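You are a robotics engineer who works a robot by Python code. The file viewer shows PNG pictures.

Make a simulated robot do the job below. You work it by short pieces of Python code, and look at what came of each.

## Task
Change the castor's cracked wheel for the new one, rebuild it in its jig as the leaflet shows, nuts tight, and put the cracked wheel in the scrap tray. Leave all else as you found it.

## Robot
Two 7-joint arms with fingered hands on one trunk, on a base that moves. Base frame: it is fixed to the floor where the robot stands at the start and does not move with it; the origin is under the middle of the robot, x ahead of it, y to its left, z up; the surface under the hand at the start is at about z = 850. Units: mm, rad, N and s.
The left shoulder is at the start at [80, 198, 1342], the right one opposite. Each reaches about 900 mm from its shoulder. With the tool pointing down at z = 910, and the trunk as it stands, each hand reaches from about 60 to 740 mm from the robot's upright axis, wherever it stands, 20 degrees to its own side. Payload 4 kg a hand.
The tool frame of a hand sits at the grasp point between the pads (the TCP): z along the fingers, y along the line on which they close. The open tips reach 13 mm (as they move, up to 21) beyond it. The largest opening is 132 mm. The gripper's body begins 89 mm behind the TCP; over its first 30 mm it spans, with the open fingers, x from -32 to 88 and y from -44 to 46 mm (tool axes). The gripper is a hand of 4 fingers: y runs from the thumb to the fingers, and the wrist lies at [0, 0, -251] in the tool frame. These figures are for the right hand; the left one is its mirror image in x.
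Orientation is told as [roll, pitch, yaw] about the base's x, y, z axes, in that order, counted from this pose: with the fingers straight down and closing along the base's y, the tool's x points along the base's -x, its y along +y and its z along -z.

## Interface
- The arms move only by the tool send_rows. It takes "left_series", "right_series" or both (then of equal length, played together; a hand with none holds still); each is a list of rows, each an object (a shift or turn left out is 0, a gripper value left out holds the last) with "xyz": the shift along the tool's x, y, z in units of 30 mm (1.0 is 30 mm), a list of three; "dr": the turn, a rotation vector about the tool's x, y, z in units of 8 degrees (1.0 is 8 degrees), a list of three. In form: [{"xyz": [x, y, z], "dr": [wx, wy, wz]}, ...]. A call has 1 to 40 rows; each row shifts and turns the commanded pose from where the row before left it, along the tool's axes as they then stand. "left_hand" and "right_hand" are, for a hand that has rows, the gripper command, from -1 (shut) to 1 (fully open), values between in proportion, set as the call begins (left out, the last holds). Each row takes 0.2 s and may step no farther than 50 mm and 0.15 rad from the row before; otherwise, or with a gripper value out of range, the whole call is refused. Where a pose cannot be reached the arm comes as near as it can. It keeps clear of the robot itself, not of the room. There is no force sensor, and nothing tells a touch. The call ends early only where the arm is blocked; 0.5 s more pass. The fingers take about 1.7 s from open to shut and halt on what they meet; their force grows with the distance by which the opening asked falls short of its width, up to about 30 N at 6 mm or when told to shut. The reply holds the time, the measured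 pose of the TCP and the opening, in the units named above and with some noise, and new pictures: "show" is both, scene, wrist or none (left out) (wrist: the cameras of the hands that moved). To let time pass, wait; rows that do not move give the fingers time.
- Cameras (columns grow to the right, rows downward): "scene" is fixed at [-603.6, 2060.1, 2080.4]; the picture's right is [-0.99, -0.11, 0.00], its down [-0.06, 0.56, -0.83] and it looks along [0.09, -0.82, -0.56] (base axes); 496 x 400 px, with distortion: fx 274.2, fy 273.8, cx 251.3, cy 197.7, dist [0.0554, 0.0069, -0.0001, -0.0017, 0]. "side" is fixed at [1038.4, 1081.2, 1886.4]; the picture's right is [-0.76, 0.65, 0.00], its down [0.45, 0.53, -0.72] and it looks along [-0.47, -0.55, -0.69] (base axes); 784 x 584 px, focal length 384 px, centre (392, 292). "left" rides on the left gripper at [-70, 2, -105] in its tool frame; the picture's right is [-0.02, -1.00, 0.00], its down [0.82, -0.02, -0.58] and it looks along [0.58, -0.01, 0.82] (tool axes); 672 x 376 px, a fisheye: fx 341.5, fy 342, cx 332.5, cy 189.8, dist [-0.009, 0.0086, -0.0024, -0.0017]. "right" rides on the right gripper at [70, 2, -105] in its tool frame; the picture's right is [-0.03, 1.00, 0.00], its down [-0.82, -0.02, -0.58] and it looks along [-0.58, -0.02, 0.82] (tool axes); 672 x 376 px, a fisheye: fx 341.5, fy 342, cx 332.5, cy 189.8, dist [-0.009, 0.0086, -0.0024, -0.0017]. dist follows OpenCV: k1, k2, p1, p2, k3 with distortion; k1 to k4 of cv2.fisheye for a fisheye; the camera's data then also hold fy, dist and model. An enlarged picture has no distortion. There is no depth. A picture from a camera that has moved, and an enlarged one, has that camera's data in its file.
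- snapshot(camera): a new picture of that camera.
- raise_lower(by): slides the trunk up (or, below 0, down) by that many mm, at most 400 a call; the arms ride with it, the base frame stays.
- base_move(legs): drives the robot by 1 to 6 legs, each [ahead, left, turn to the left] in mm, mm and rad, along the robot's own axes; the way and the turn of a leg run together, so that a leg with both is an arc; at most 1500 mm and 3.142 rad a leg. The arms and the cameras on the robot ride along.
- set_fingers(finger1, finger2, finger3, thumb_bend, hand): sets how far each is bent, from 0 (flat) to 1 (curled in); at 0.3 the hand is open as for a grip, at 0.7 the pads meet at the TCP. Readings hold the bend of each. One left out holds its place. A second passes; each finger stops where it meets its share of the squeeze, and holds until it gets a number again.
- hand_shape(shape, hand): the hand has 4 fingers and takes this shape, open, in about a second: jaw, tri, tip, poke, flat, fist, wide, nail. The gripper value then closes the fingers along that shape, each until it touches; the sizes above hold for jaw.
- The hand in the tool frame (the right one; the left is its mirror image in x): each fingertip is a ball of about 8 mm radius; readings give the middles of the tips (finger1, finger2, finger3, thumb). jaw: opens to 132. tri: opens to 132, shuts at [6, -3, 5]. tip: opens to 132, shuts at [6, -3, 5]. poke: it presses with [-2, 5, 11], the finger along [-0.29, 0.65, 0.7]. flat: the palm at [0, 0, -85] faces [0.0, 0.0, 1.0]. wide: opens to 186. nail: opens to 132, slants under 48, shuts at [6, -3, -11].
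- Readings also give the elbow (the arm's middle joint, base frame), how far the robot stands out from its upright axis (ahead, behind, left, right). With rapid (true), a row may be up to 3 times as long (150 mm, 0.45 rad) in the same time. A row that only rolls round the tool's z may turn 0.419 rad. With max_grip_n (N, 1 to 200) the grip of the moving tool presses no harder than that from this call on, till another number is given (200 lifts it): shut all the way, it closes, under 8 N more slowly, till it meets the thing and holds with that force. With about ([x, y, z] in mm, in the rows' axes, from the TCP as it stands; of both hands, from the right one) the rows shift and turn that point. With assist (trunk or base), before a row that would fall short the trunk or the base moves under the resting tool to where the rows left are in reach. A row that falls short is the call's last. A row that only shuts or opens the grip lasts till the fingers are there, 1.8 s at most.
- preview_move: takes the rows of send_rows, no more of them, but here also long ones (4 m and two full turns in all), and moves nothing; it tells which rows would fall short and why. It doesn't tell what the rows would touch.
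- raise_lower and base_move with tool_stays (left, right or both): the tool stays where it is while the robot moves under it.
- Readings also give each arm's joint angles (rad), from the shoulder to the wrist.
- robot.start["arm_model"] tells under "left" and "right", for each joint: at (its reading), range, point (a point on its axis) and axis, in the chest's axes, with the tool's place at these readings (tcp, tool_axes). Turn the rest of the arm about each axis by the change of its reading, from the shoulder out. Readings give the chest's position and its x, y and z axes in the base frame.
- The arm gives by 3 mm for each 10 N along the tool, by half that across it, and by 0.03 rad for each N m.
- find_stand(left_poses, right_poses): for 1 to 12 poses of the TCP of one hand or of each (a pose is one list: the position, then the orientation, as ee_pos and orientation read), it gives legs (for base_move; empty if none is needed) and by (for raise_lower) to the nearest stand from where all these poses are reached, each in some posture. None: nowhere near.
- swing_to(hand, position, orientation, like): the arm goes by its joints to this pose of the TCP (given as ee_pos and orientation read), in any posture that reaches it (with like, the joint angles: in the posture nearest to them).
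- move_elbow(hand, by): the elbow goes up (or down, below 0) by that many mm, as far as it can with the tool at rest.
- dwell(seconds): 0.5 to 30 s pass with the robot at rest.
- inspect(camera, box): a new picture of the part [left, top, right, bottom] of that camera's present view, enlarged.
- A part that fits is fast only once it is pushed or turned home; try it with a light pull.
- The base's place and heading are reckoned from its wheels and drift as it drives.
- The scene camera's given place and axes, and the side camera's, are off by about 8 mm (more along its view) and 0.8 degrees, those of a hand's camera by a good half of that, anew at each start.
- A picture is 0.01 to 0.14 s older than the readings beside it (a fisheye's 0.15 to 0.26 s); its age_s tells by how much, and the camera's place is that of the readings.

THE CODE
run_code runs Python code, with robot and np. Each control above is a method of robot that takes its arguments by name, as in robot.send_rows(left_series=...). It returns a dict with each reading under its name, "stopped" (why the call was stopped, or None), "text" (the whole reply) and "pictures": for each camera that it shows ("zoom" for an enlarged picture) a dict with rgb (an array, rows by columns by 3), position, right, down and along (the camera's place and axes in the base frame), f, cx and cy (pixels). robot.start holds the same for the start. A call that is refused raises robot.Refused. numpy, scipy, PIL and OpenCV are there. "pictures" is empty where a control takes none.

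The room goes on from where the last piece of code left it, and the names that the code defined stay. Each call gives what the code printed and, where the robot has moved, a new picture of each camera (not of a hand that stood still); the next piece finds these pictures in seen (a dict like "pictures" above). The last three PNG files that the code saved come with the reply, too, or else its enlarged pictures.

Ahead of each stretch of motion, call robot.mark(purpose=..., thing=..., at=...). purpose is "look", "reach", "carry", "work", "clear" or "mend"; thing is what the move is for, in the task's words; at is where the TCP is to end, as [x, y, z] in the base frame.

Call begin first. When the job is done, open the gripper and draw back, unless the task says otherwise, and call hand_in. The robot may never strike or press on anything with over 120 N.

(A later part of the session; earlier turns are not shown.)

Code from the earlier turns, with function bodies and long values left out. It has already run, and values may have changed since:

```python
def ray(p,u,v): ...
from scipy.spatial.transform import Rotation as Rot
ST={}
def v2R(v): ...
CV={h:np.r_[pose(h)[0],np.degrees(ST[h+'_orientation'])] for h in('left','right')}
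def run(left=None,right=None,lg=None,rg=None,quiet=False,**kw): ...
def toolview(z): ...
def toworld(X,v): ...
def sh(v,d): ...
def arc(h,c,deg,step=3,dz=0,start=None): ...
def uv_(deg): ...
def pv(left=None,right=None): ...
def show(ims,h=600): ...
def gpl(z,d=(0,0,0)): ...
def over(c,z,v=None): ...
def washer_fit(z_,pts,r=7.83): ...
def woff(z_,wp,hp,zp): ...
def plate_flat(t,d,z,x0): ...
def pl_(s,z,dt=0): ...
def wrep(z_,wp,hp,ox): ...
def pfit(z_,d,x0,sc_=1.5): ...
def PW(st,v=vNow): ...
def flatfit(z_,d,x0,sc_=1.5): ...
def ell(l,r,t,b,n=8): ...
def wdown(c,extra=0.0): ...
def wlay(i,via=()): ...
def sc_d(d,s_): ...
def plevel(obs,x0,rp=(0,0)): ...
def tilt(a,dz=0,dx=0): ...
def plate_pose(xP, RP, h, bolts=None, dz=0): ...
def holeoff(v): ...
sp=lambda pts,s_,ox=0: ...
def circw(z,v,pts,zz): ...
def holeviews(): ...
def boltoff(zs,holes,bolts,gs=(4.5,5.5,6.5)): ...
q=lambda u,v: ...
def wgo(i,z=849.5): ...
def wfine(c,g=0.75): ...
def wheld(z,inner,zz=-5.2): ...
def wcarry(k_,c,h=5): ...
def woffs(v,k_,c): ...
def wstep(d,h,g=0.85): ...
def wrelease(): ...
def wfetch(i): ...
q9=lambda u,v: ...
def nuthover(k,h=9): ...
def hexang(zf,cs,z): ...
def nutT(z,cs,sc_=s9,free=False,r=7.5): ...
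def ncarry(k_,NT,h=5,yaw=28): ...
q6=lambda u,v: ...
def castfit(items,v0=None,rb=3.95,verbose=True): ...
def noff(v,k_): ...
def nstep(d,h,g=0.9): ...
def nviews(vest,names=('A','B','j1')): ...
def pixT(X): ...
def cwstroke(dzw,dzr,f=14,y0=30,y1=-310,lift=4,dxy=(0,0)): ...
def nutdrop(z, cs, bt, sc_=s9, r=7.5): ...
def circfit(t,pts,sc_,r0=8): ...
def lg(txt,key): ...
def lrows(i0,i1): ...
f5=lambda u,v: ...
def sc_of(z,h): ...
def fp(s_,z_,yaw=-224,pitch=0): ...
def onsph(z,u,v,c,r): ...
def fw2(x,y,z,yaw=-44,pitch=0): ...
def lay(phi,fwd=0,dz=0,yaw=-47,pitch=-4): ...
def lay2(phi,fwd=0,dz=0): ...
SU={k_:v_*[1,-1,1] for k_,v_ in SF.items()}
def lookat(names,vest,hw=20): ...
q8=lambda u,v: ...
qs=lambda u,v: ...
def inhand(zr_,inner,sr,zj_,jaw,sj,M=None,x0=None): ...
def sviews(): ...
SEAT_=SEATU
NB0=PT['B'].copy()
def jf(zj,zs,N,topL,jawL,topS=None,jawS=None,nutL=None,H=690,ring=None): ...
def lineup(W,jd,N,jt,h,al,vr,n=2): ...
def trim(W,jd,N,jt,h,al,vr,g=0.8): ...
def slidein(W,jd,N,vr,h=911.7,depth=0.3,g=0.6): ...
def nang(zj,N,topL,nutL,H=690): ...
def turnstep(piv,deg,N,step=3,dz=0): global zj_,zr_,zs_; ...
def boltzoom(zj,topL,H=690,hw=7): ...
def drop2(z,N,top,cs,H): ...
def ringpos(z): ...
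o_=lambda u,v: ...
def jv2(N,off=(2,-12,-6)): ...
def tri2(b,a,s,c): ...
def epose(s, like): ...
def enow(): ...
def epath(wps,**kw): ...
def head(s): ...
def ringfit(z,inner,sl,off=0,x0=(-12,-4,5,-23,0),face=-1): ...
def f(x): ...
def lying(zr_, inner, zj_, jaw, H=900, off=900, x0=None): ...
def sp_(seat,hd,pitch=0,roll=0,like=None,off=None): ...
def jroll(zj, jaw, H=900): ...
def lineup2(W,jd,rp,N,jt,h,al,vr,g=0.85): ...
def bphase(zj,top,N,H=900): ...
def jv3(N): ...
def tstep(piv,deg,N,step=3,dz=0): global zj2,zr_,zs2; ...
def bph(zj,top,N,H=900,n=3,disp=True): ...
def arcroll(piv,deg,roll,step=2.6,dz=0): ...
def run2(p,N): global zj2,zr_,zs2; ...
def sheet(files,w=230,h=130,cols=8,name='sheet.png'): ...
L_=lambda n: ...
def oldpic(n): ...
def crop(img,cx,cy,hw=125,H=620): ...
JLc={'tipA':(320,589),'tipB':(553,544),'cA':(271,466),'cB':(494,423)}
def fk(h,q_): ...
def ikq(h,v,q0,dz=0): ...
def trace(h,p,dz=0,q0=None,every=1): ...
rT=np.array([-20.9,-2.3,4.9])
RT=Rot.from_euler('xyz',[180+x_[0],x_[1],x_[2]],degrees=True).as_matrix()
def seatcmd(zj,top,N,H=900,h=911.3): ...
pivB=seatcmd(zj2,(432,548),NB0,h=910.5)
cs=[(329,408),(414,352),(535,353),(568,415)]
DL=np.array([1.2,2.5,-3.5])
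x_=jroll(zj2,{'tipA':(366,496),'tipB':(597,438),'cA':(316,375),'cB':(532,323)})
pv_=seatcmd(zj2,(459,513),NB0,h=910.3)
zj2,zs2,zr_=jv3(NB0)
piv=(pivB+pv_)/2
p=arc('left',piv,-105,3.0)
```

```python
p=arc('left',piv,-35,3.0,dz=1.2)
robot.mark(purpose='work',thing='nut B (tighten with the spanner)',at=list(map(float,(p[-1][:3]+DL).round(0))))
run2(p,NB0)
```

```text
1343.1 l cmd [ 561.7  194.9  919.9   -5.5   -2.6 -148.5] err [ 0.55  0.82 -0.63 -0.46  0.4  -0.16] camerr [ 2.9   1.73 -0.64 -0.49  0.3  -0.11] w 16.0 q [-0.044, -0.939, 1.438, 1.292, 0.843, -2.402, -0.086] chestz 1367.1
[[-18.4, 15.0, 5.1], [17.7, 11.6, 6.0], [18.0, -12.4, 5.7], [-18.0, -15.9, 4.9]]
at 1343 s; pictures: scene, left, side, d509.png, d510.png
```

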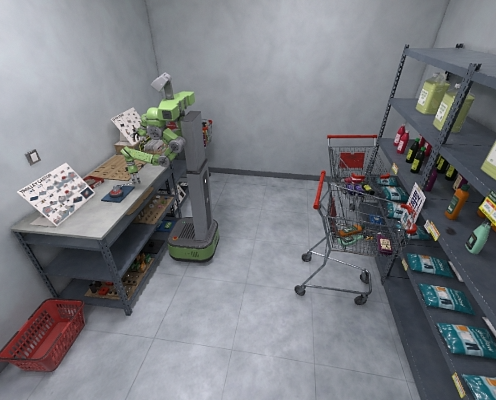

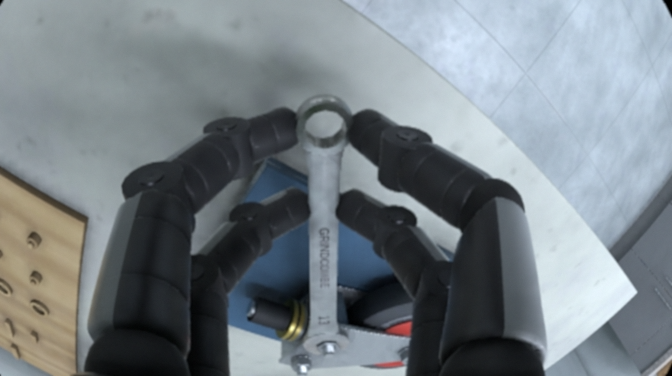

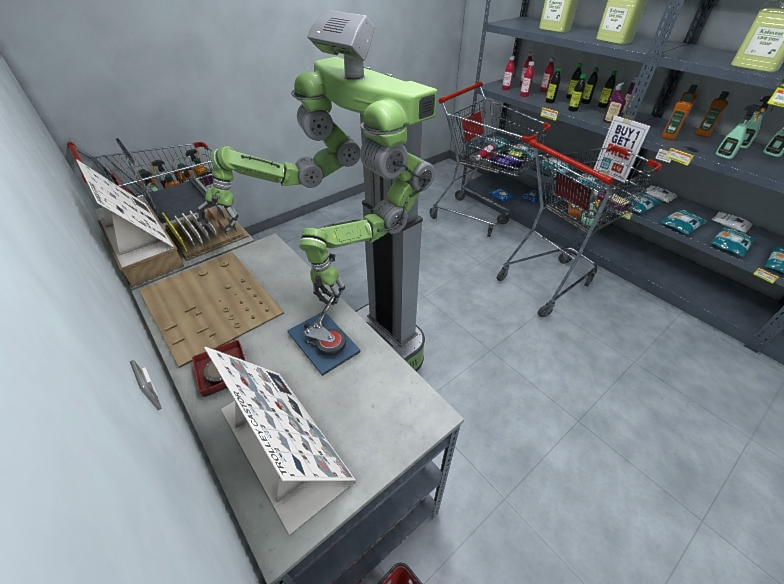

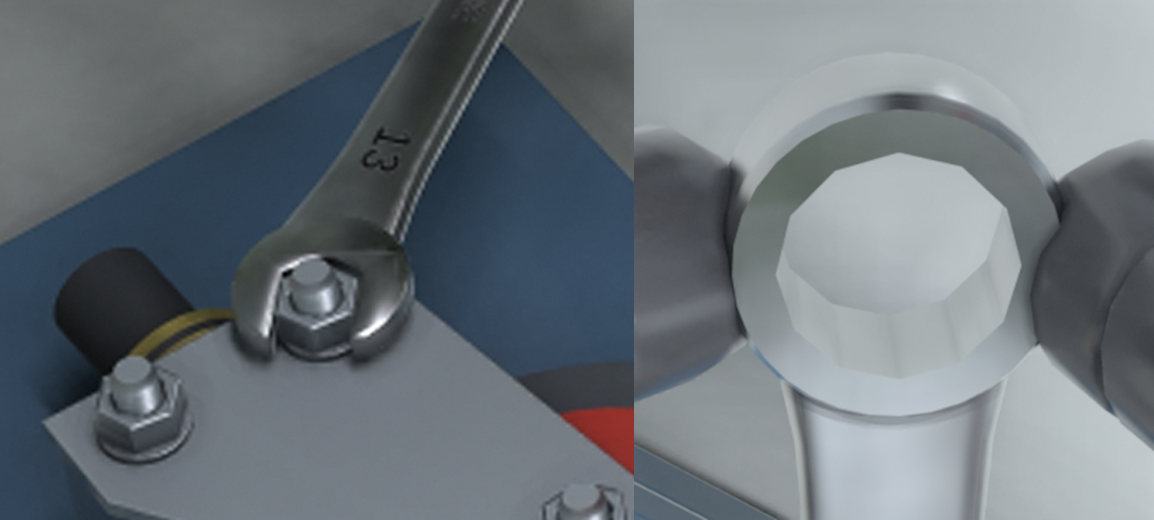

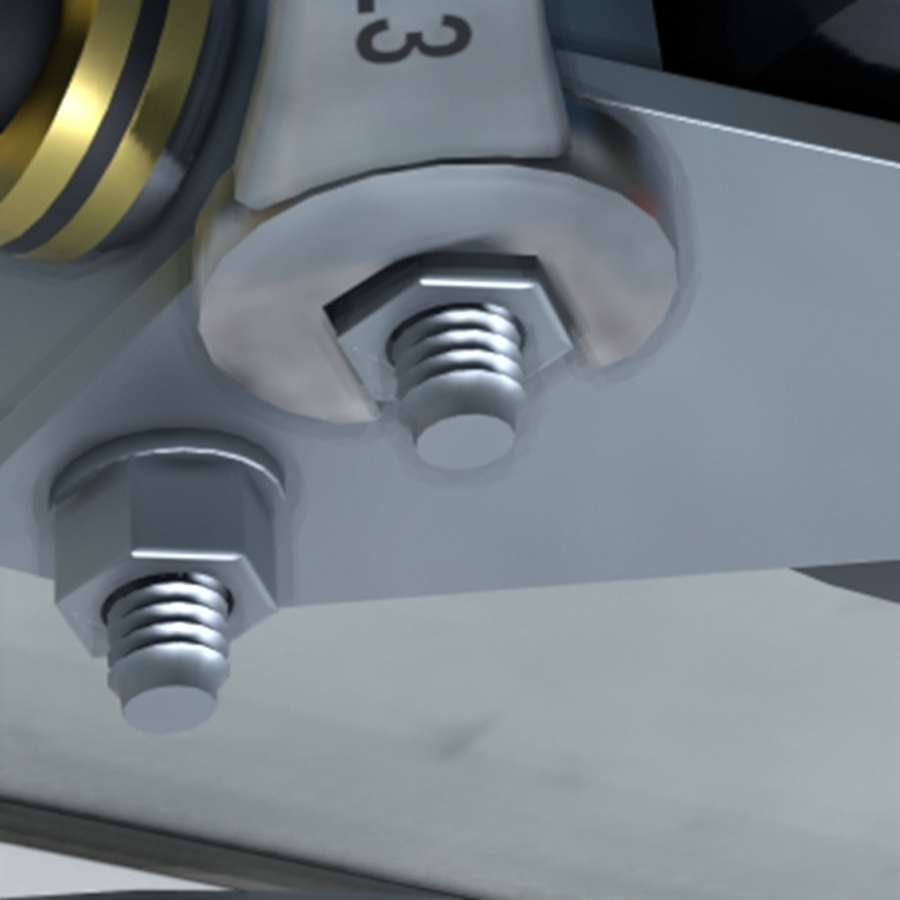

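```python
top=(465,441);cs=[(421,282),(532,285),(572,343),(338,342)]
pv2=seatcmd(zj2,top,NB0);print(NB0-pv2)
nang(zj2,NB0,top,cs,H=900);drop2(zj2,NB0,top,cs,900)
print(JLc.keys() if isinstance(JLc,dict) else JLc)
print(SU)
```

```text
bolt top in tool [128.   -5.7  -6.8] model [129.8  -3.6 -10.4]
[ 4.425  4.416 -1.095]
nut z, angle, res 914.41 51.0 4.3
drop 6.17 ang 50.8 range 231.4 224.2 res 3.1
dict_keys(['tipA', 'tipB', 'cA', 'cB'])
{'ring': array([ 0. , -0. ,  4.2]), 'tipA': array([163.2,  -2.8,   3.2]), 'tipB': array([159.3,  12.3,   3.2]), 'cA': array([148.4,  -5.5,   3.2]), 'cB': array([145.4,   7.3,   3.2]), 'ringb': array([ 0. , -0. , -4.2])}
at 1343 s; pictures: none, as the robot has not moved
```

```python
piv=(piv+pv2)/2
p=arc('left',piv,-35,3.0,dz=-0.8)
robot.mark(purpose='work',thing='nut B (tighten with the spanner)',at=list(map(float,(p[-1][:3]+DL).round(0))))
run2(p,NB0)
```

```text
1346.8 l cmd [ 540.4  269.6  919.1   -5.5   -2.6 -183.5] err [ 2.35  2.92 -2.13 -0.57 -0.12 -0.06] camerr [ 3.25  2.47 -3.18 -0.63 -0.02 -0.01] w 16.7 q [0.211, -0.632, 0.773, 1.84, 0.977, -2.646, -0.792] chestz 1375.4
[[-18.4, 14.5, 6.0], [17.9, 10.9, 5.8], [17.6, -14.2, 6.2], [-18.0, -18.4, 4.4]]
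at 1347 s; pictures: scene, left, side, d511.png, d512.png
```

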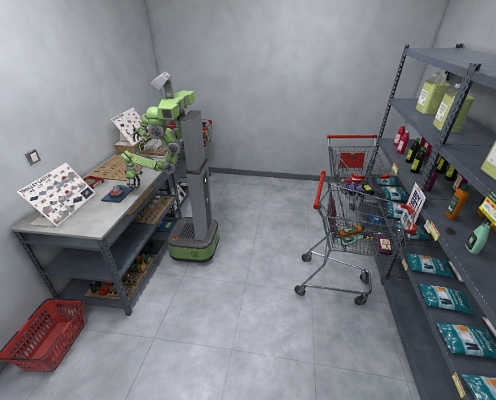

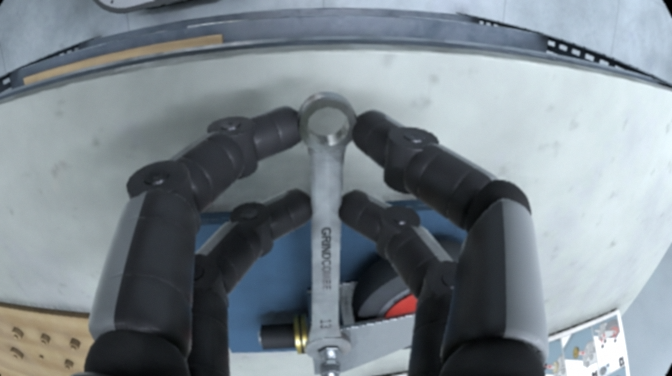

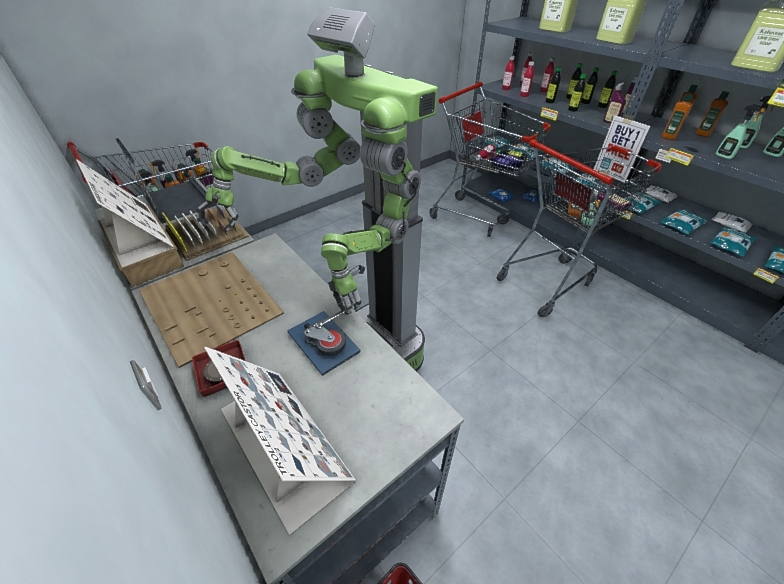

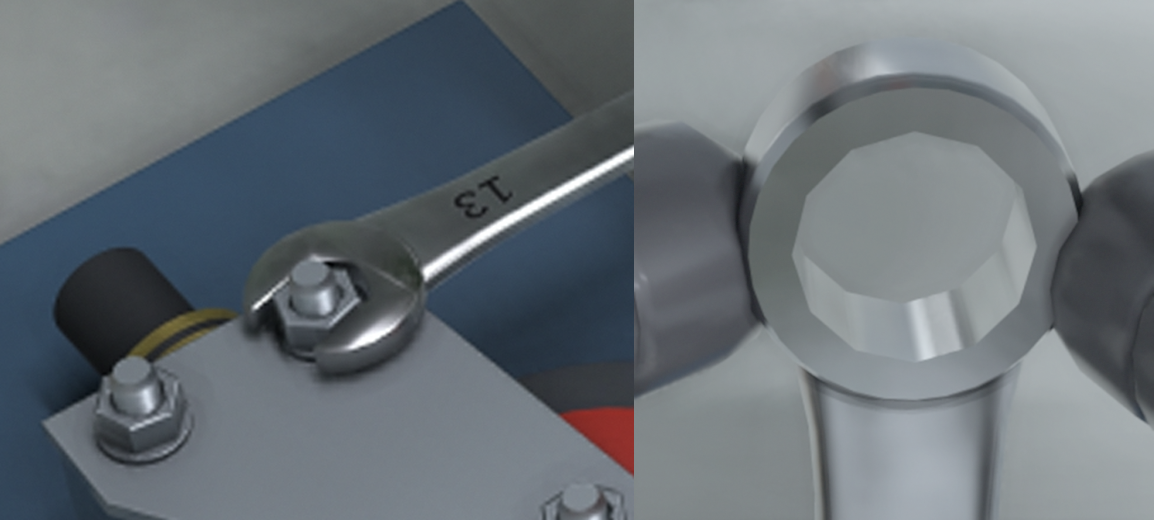

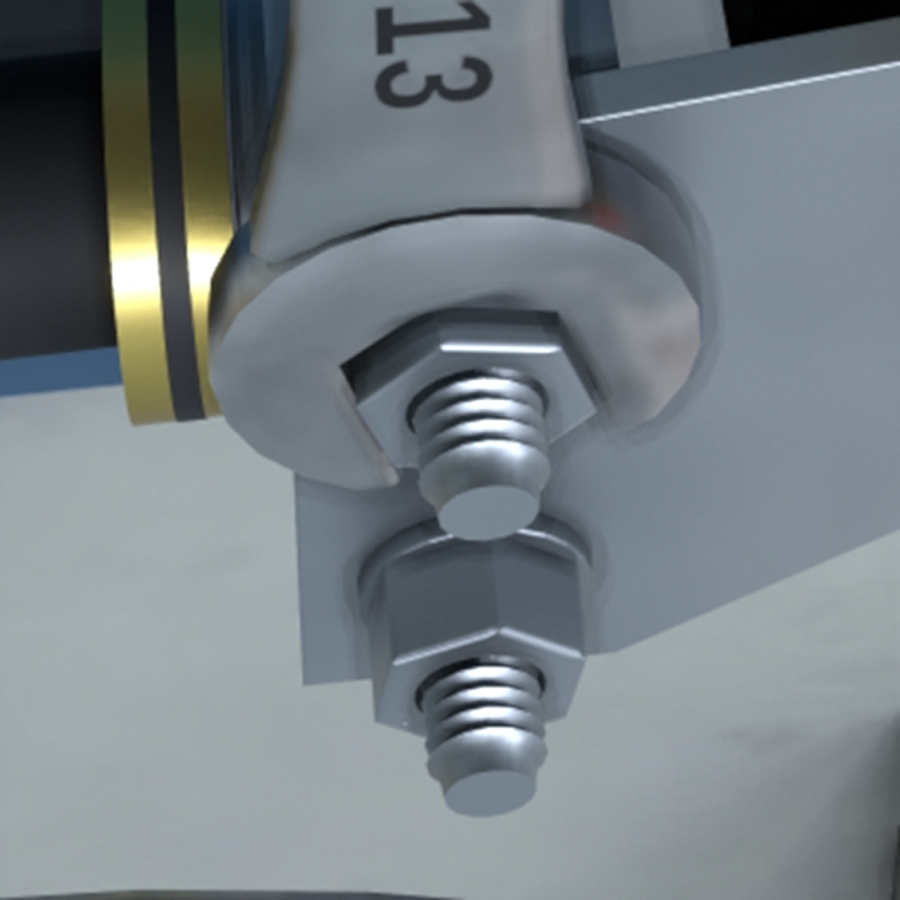

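```python
top=(488,511);cs=[(441,347),(559,348),(597,410),(356,405)]
pv2=seatcmd(zj2,top,NB0);print(NB0-pv2,NB0-piv)
nang(zj2,NB0,top,cs,H=900);drop2(zj2,NB0,top,cs,900)
bph(zj2,top,NB0)
```

```text
bolt top in tool [129.5  -7.1 -10.1] model [129.8  -3.6 -10.4]
[ 2.402  2.782 -3.567] [ 3.296  4.466 -2.208]
nut z, angle, res 914.27 15.5 2.1
drop 6.22 ang 15.2 range 225.5 220.6 res 1.5
bolt phase (np.float64(0.22), np.float64(15.9), array([247., 241.]))
at 1347 s; pictures: d513.png
```

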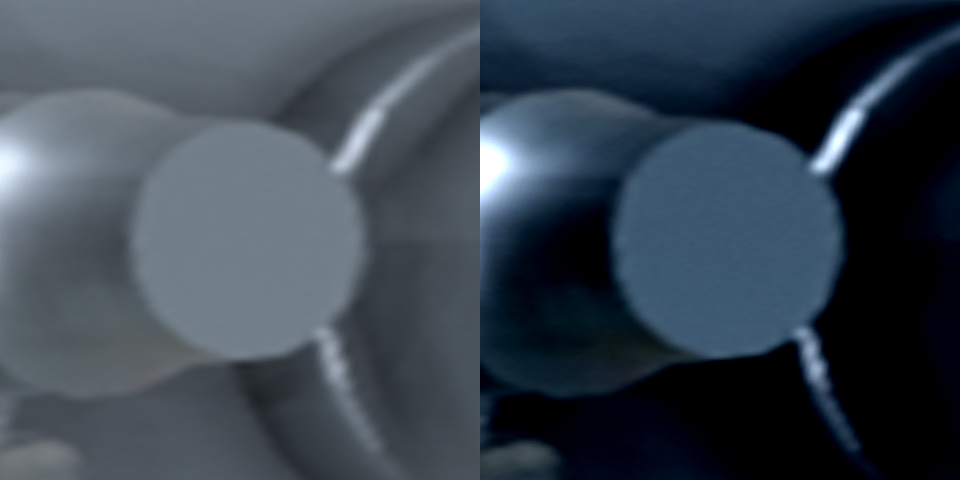

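```python
piv=NB0-np.array([3.4,3.4,-3.0])
p=arc('left',piv,-42,3.0,dz=0.3)
if pv(left=p):
    robot.mark(purpose='work',thing='nut B (tighten with the spanner)',at=list(map(float,(p[-1][:3]+DL).round(0))))
    run2(p,NB0)
```

```text
every row is in reach
1350.1 l cmd [ 575.3  355.3  919.4   -5.5   -2.6 -225.5] err [ 2.24  2.73 -0.93  0.06 -0.24 -0.17] camerr [ 4.55  2.82 -3.51  0.03 -0.28 -0.14] w 16.2 q [0.487, -0.328, 0.522, 1.862, 0.991, -2.609, -1.817] chestz 1374.3
[[-18.1, 15.3, 6.3], [17.9, 10.9, 5.8], [17.6, -14.2, 6.2], [-19.3, -16.5, 5.3]]
at 1350 s; pictures: scene, left, side, d514.png, d515.png
```

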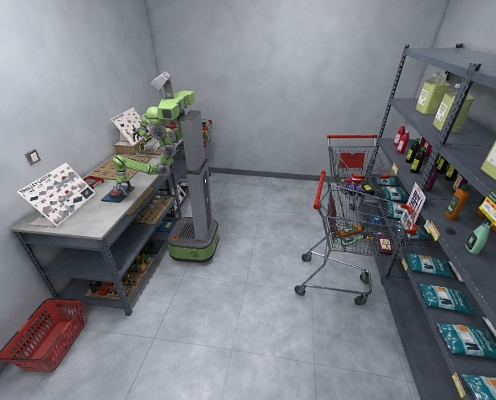

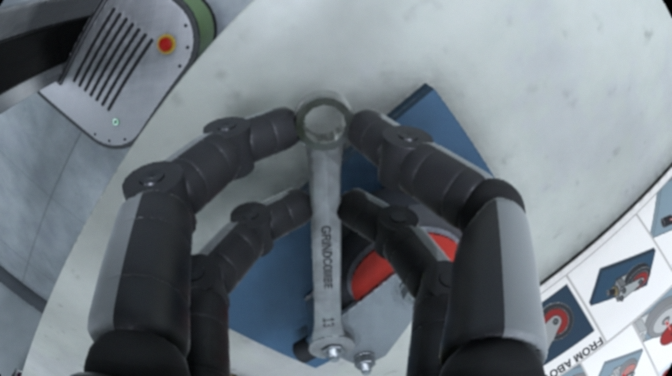

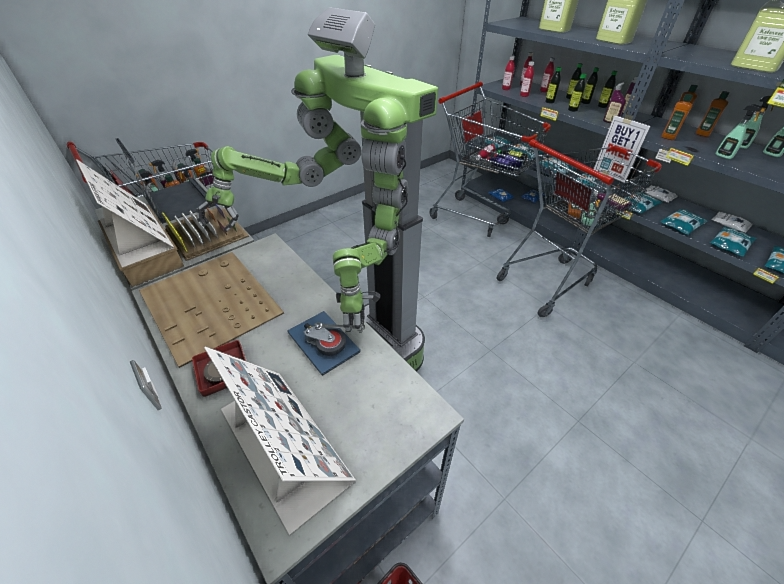

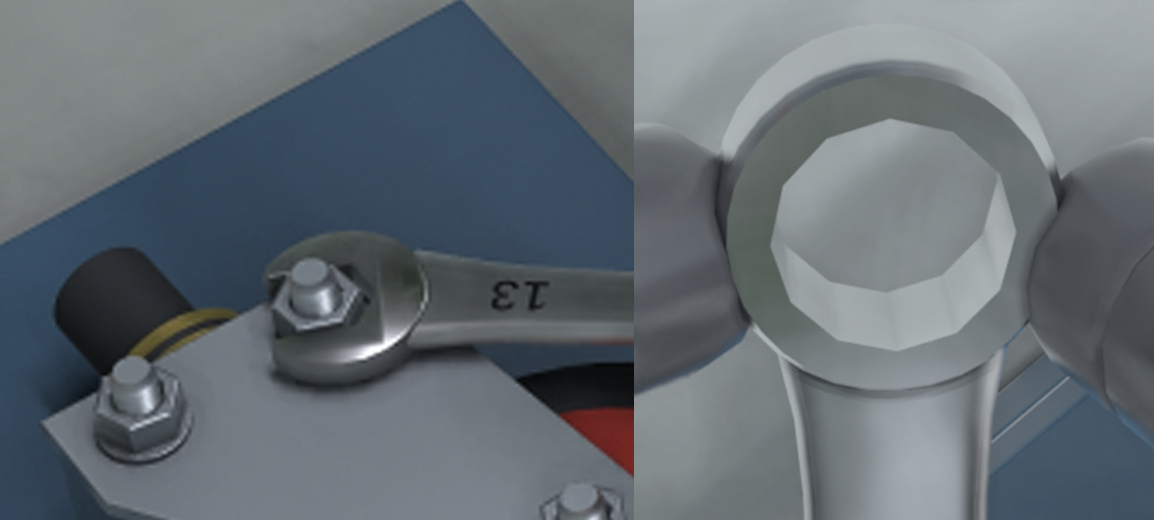

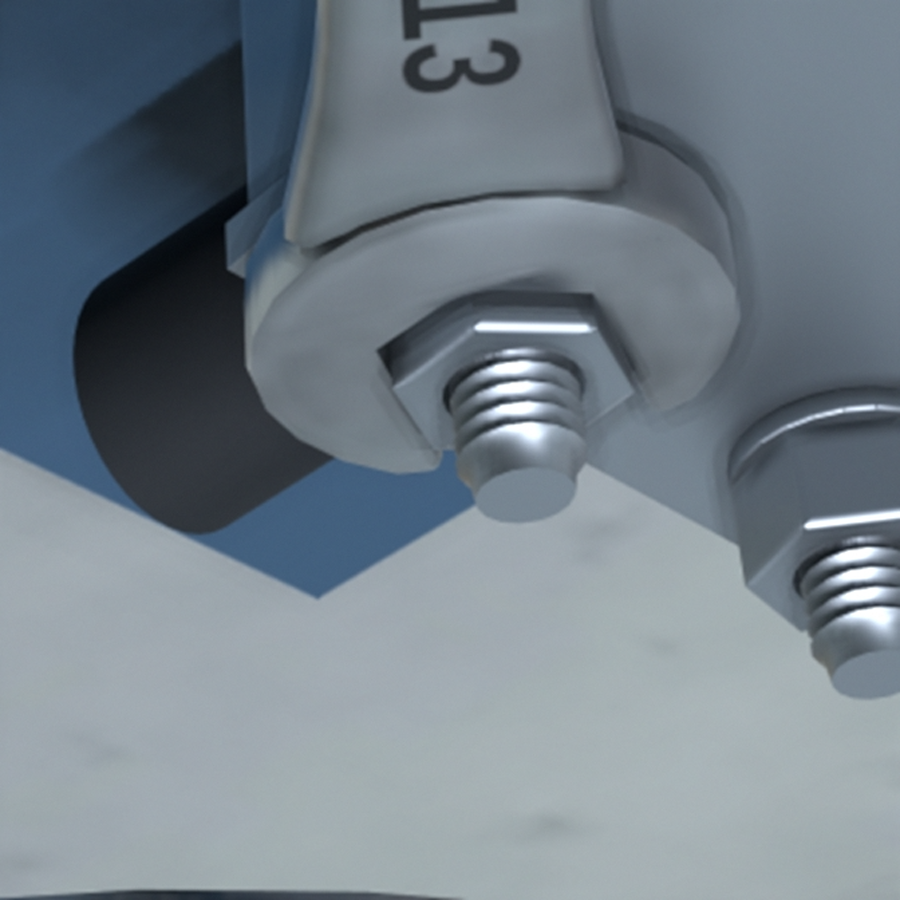

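```python
top=(525,494);cs=[(475,327),(596,329),(635,392),(393,387)]
pv2=seatcmd(zj2,top,NB0);print(NB0-pv2,NB0-piv)
nang(zj2,NB0,top,cs,H=900);drop2(zj2,NB0,top,cs,900)
bph(zj2,top,NB0,disp=False)
zr,zj=sviews();show([zr['rgb'],zj['rgb']],900)
```

```text
bolt top in tool [129.1  -9.3  -9.3] model [129.8  -3.6 -10.4]
[ 1.024  1.694 -3.327] [ 3.4  3.4 -3. ]
nut z, angle, res 914.16 34.6 1.2
drop 6.27 ang 34.3 range 223.6 219.0 res 0.9
bolt phase (np.float64(0.24), np.float64(17.4), array([243., 242.]))
at 1350 s; pictures: d516.png
```

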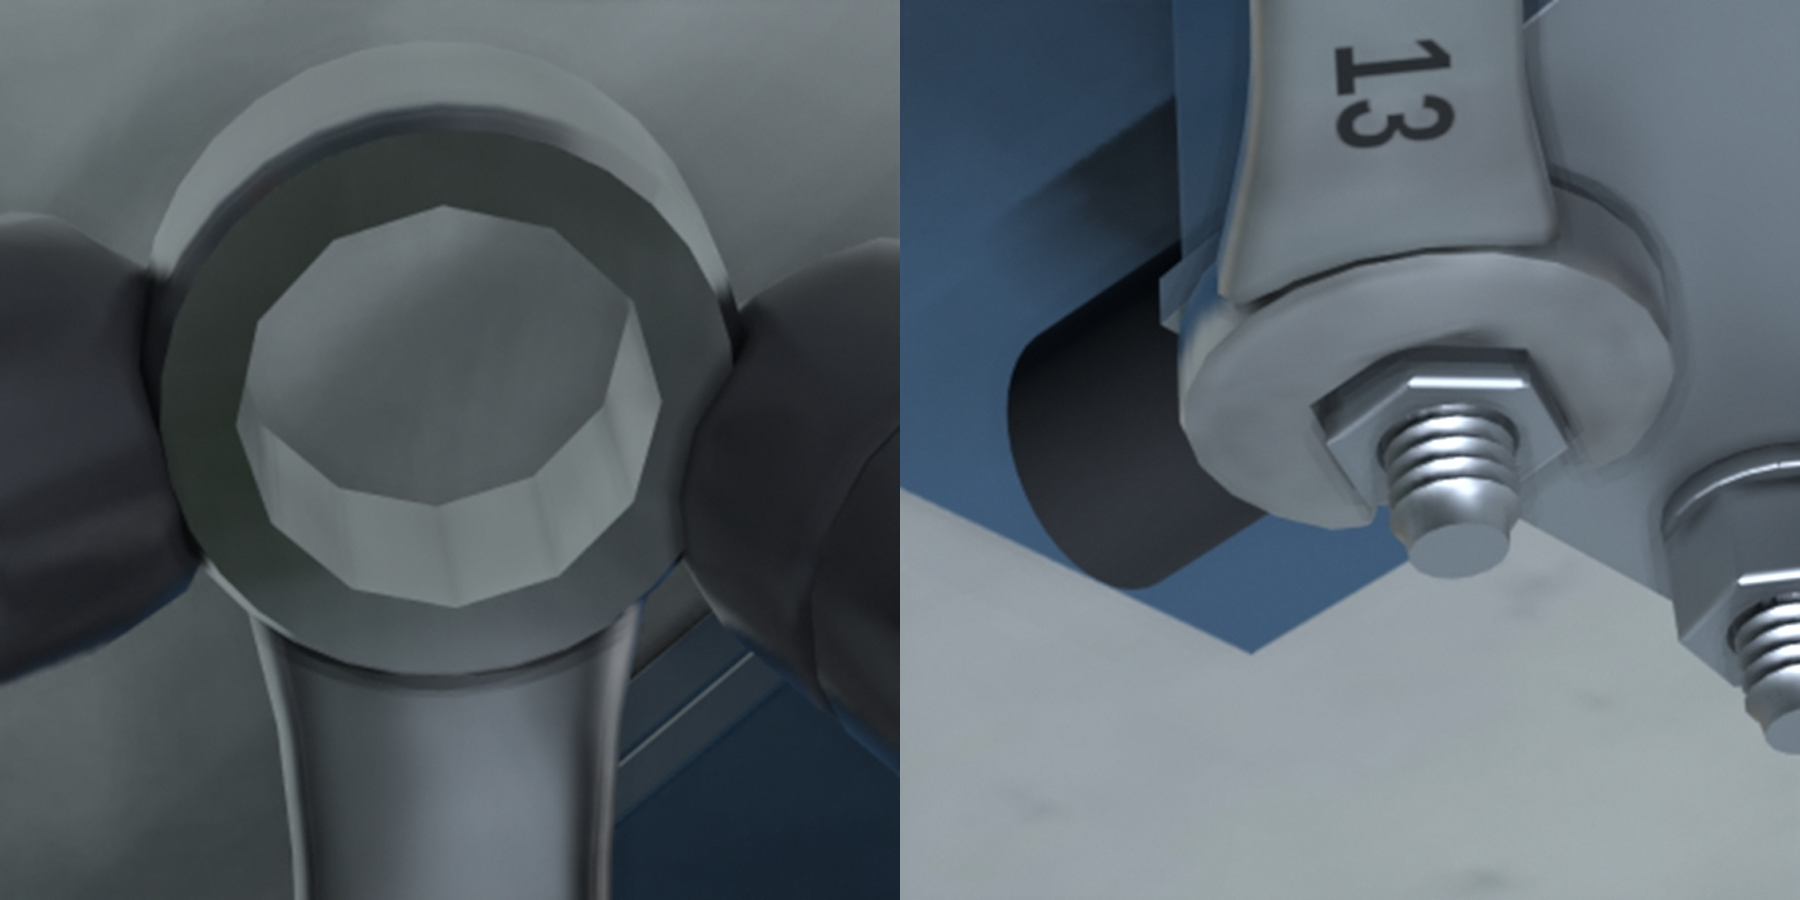

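```python
piv=NB0-np.array([2.6,2.0,-3.0])
p=arc('left',piv,-12,2.0,dz=0.0)
if pv(left=p):
    robot.mark(purpose='work',thing='nut B (last pull)',at=list(map(float,(p[-1][:3]+DL).round(0))))
    run2(p,NB0)
```

```text
every row is in reach
1352.0 l cmd [ 595.4  373.1  919.4   -5.5   -2.6 -237.5] err [ 2.61  2.67 -1.13 -0.29 -0.18 -0.26] camerr [ 4.14  1.93 -2.02 -0.24 -0.16 -0.21] w 16.2 q [0.524, -0.227, 0.464, 1.829, 0.993, -2.58, -2.077] chestz 1374.3
[[-18.1, 15.3, 6.3], [17.9, 10.9, 5.8], [18.0, -12.6, 5.1], [-19.3, -16.5, 5.3]]
at 1352 s; pictures: scene, left, side, d517.png, d518.png
```

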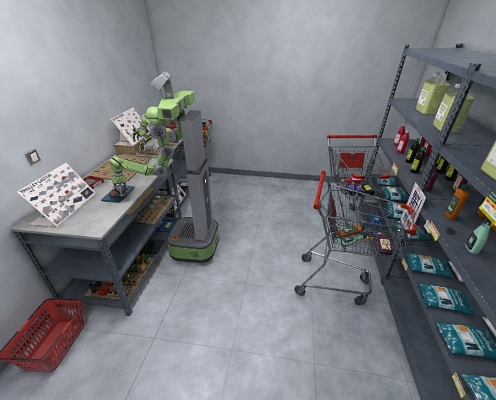

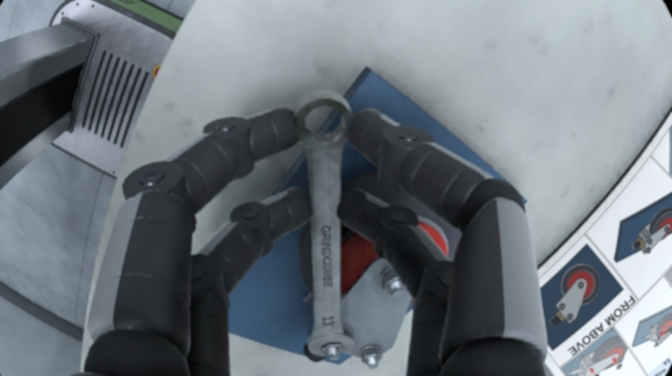

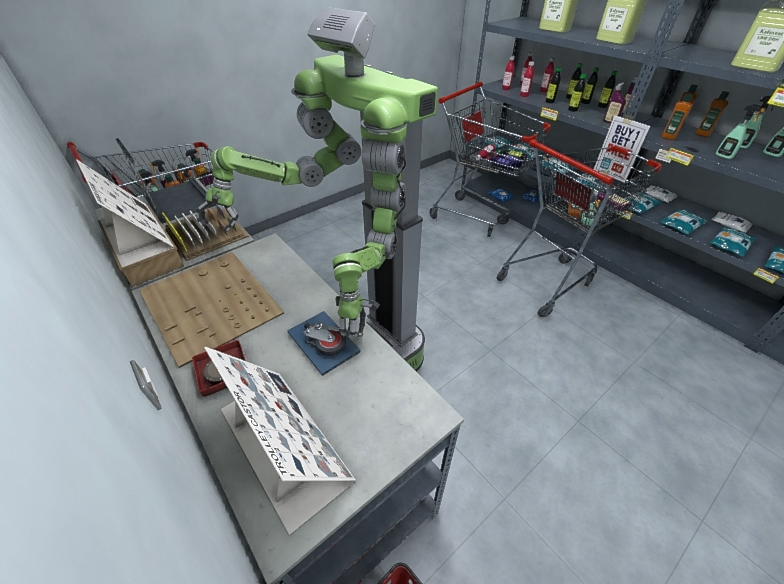

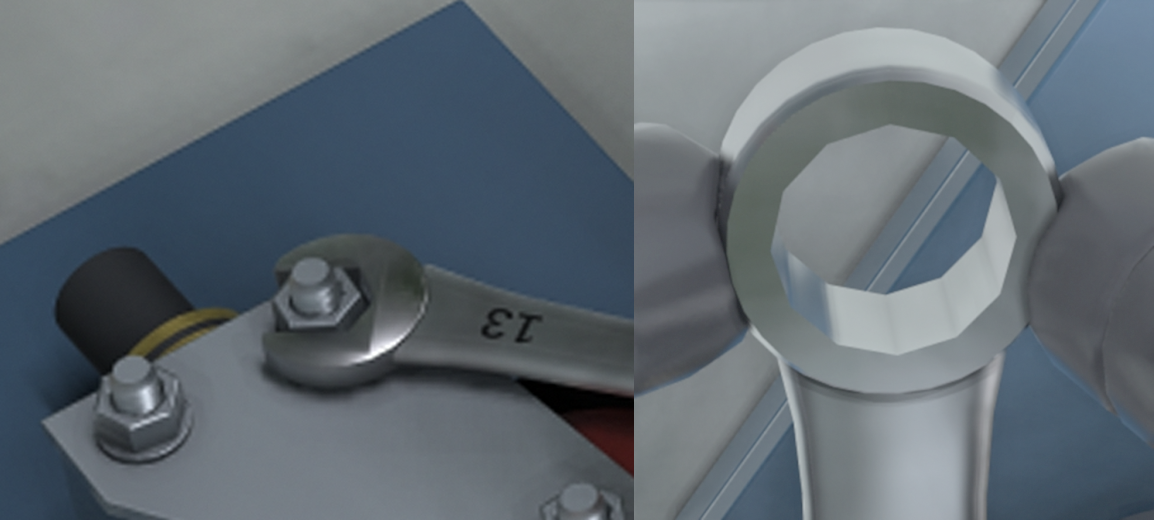

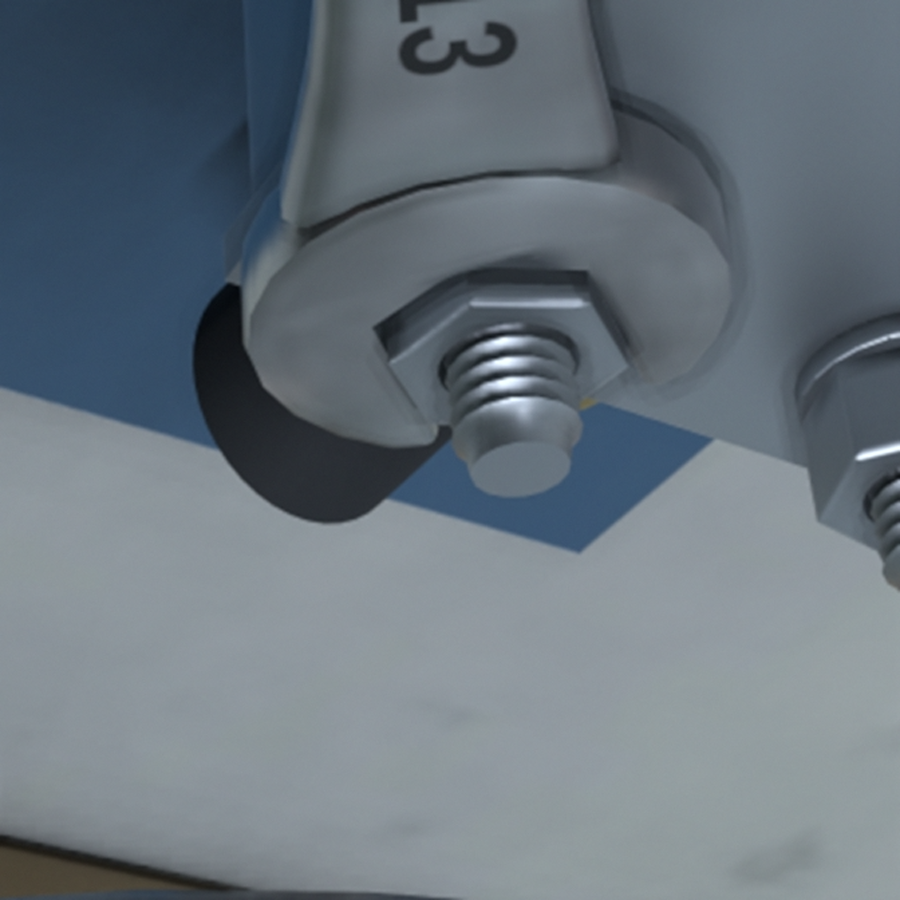

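```python
c=CV['left'].copy();hd=c[5]+180+2.5
p=[sh(c,-d*uv_(hd)) for d in (1.2,2.4,3.6)]
robot.mark(purpose='clear',thing='spanner (off nut B)',at=list(map(float,(p[-1][:3]+DL).round(0))))
run2(p,NB0)
```

```text
1353.1 l cmd [ 593.3  376.1  919.4   -5.5   -2.6 -237.5] err [ 1.48 -0.78 -1.13 -0.34 -0.06 -0.21] camerr [ 3.76  0.16 -1.22 -0.49 -0.04 -0.16] w 16.2 q [0.532, -0.234, 0.463, 1.838, 0.993, -2.574, -2.086] chestz 1373.9
[[-18.1, 15.3, 6.3], [17.9, 10.9, 5.8], [18.4, -14.0, 7.0], [-18.6, -16.1, 5.0]]
at 1353 s; pictures: scene, side, d519.png, d520.png
```

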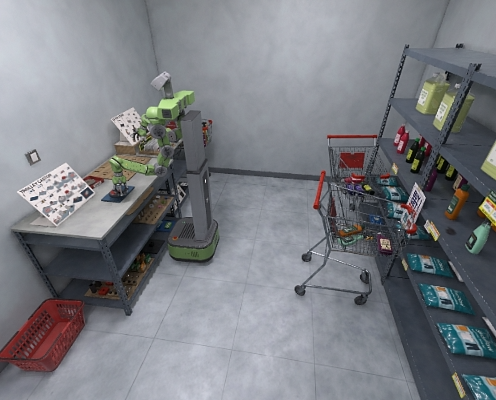

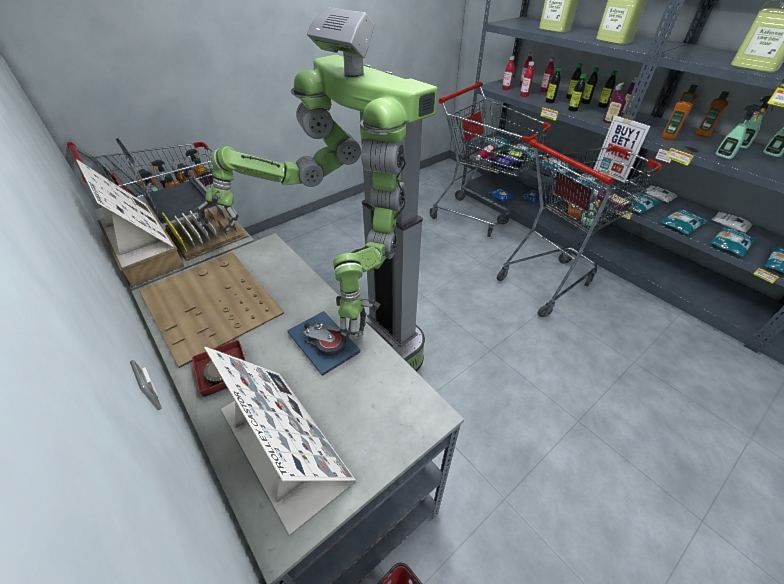

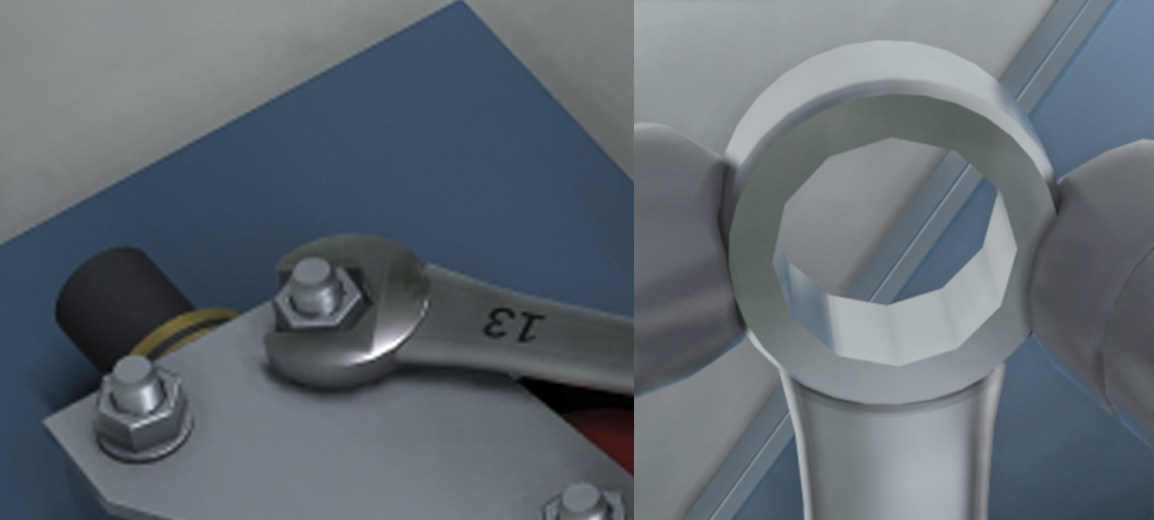

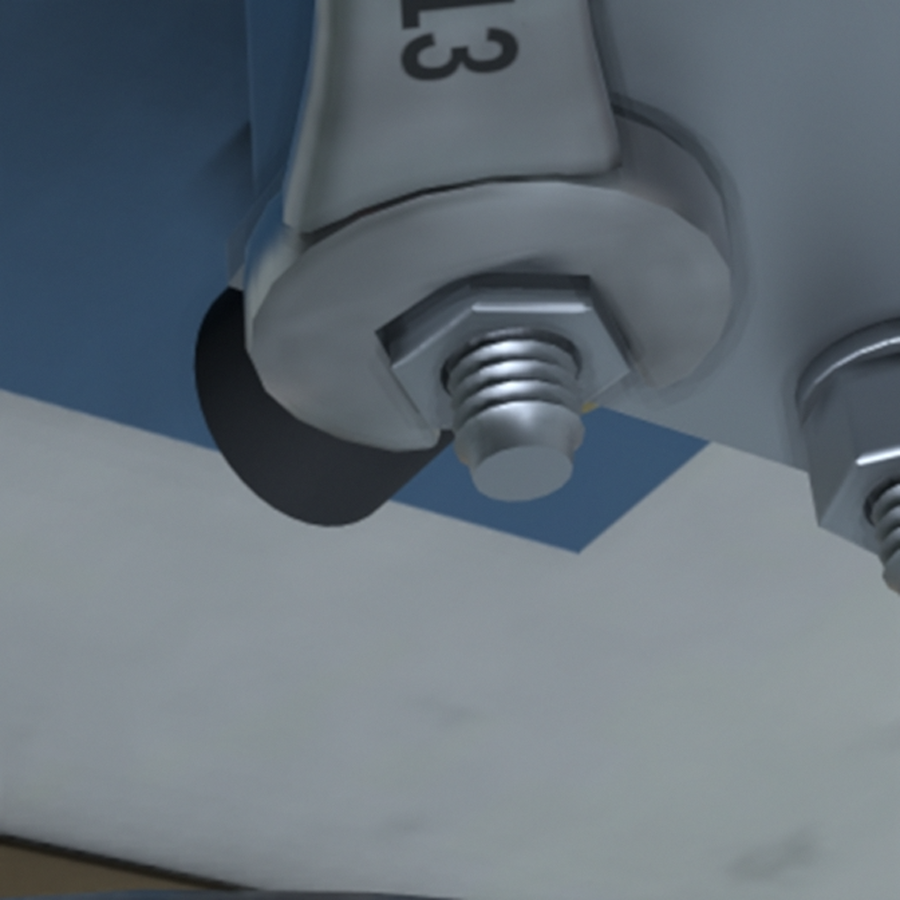

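```python
c=CV['left'].copy()
p=[sh(c,-d*uv_(hd)) for d in (0.9,1.8)]
pvb=seatcmd(zj2,(521,472),NB0)-1.8*uv_(hd)*0.5
p+=[p[-1]]+arc('left',pvb,3.5,1.8,start=p[-1])
run2(p,NB0)
```

```text
bolt top in tool [128.6  -9.   -8.3] model [129.8  -3.6 -10.4]
1355.3 l cmd [ 586.   372.7  919.4   -5.5   -2.6 -234. ] err [ 3.08 -0.88 -1.13 -0.23 -0.06 -0.38] camerr [ 3.95 -0.35 -1.56 -0.38 -0.05 -0.27] w 16.2 q [0.525, -0.267, 0.482, 1.85, 0.99, -2.581, -2.019] chestz 1373.2
[[-18.1, 15.3, 6.3], [17.9, 10.9, 5.8], [18.4, -14.0, 7.0], [-18.6, -16.1, 5.0]]
at 1355 s; pictures: scene, left, side, d521.png, d522.png
```

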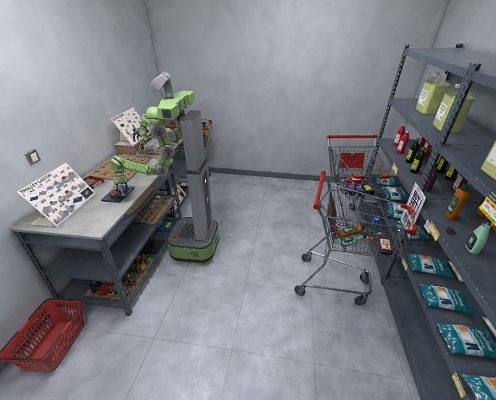

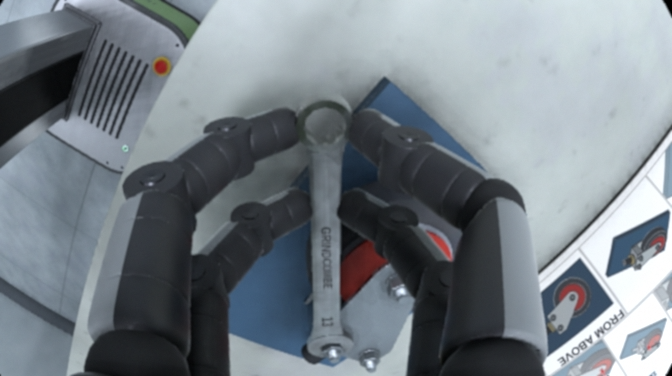

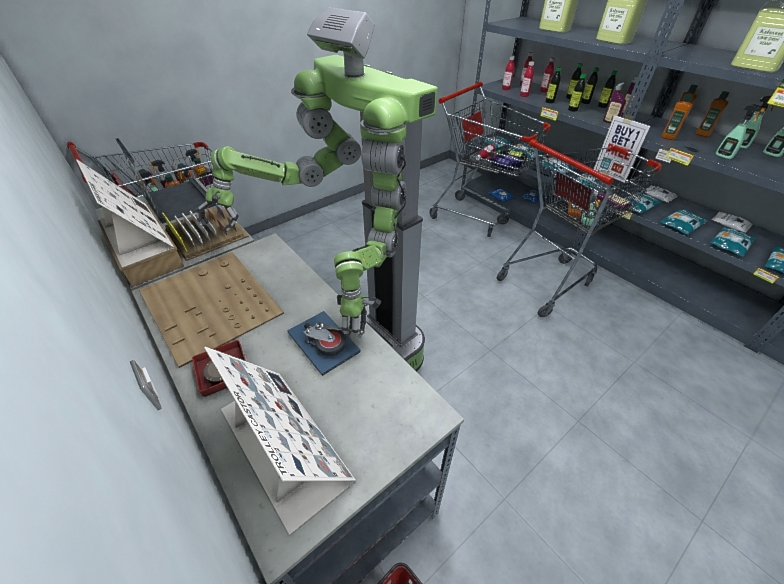

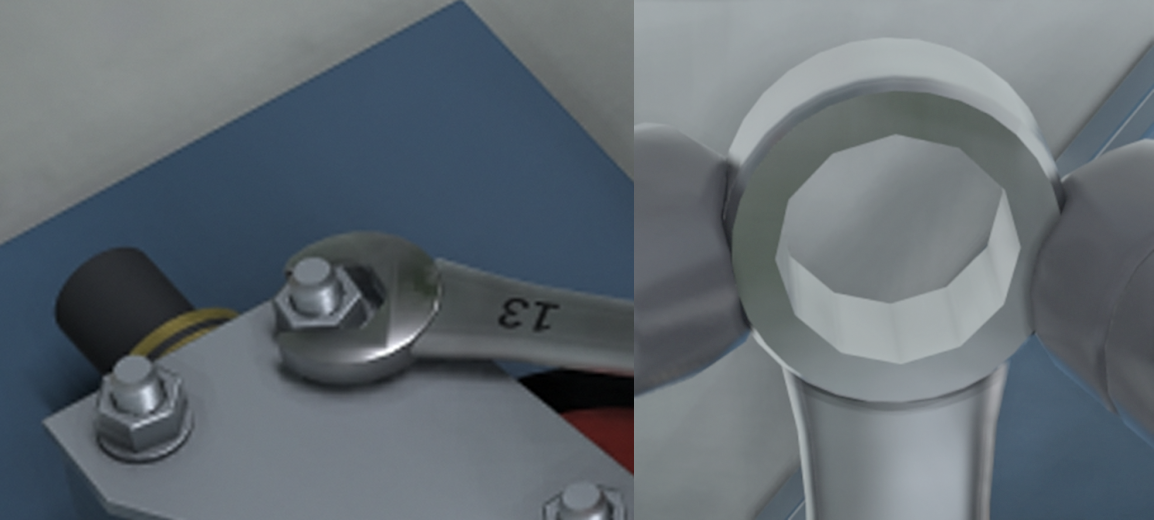

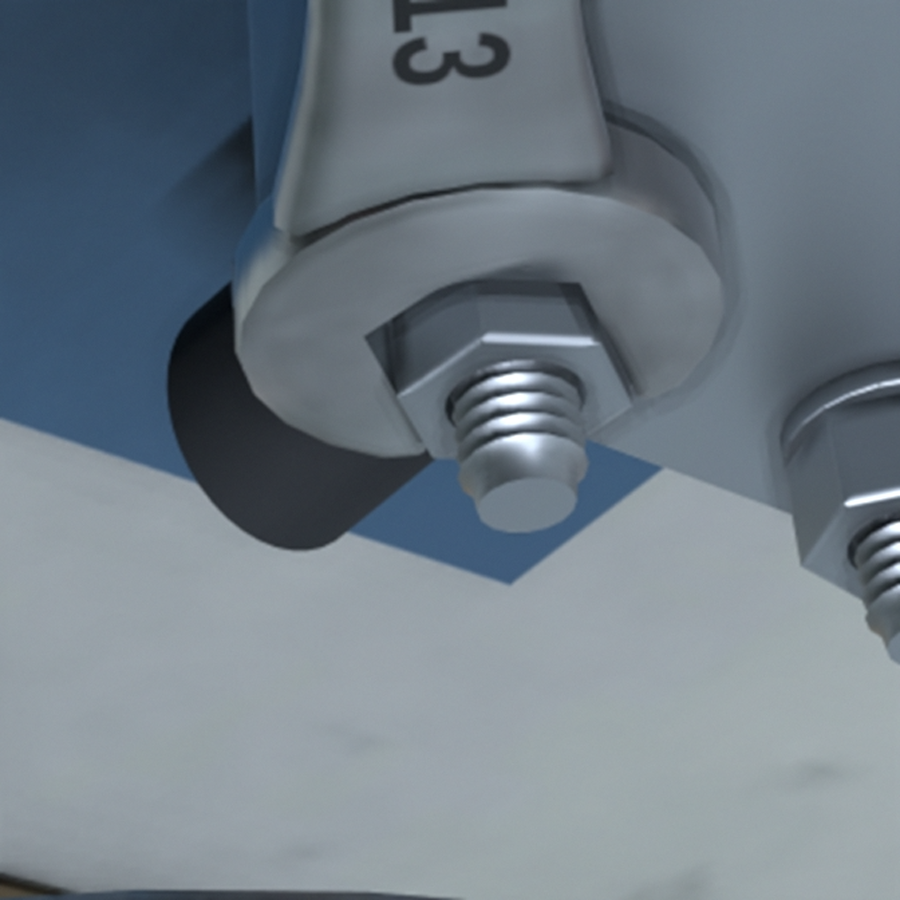

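```python
c=CV['left'].copy();jd=-37
p=[sh(c,-d*uv_(jd)+np.array([0,0,z_])) for d,z_ in ((3,0.4),(7,1.0),(12,2.5),(17,6),(20,12))]
robot.mark(purpose='clear',thing='spanner (off nut B)',at=list(map(float,(p[-1][:3]+DL).round(0))))
run(left=p+[p[-1]])
zr,zj=sviews();show([zr['rgb'],zj['rgb']],900);print(ST['left_fingertips'])
```

```text
1356.7 l cmd [ 570.   384.7  931.4   -5.5   -2.6 -234. ] err [ 1.95 -0.92 -0.83 -0.34 -0.06 -0.38] camerr [ 3.09 -1.04 -1.66 -0.51 -0.07 -0.41] w 16.1 q [0.586, -0.307, 0.538, 1.868, 1.052, -2.649, -2.025] chestz 1373.2
[[-18.1, 15.3, 6.3], [17.9, 10.9, 5.8], [18.4, -14.0, 7.0], [-18.6, -16.1, 5.0]]
at 1357 s; pictures: scene, left, side, d523.png
```

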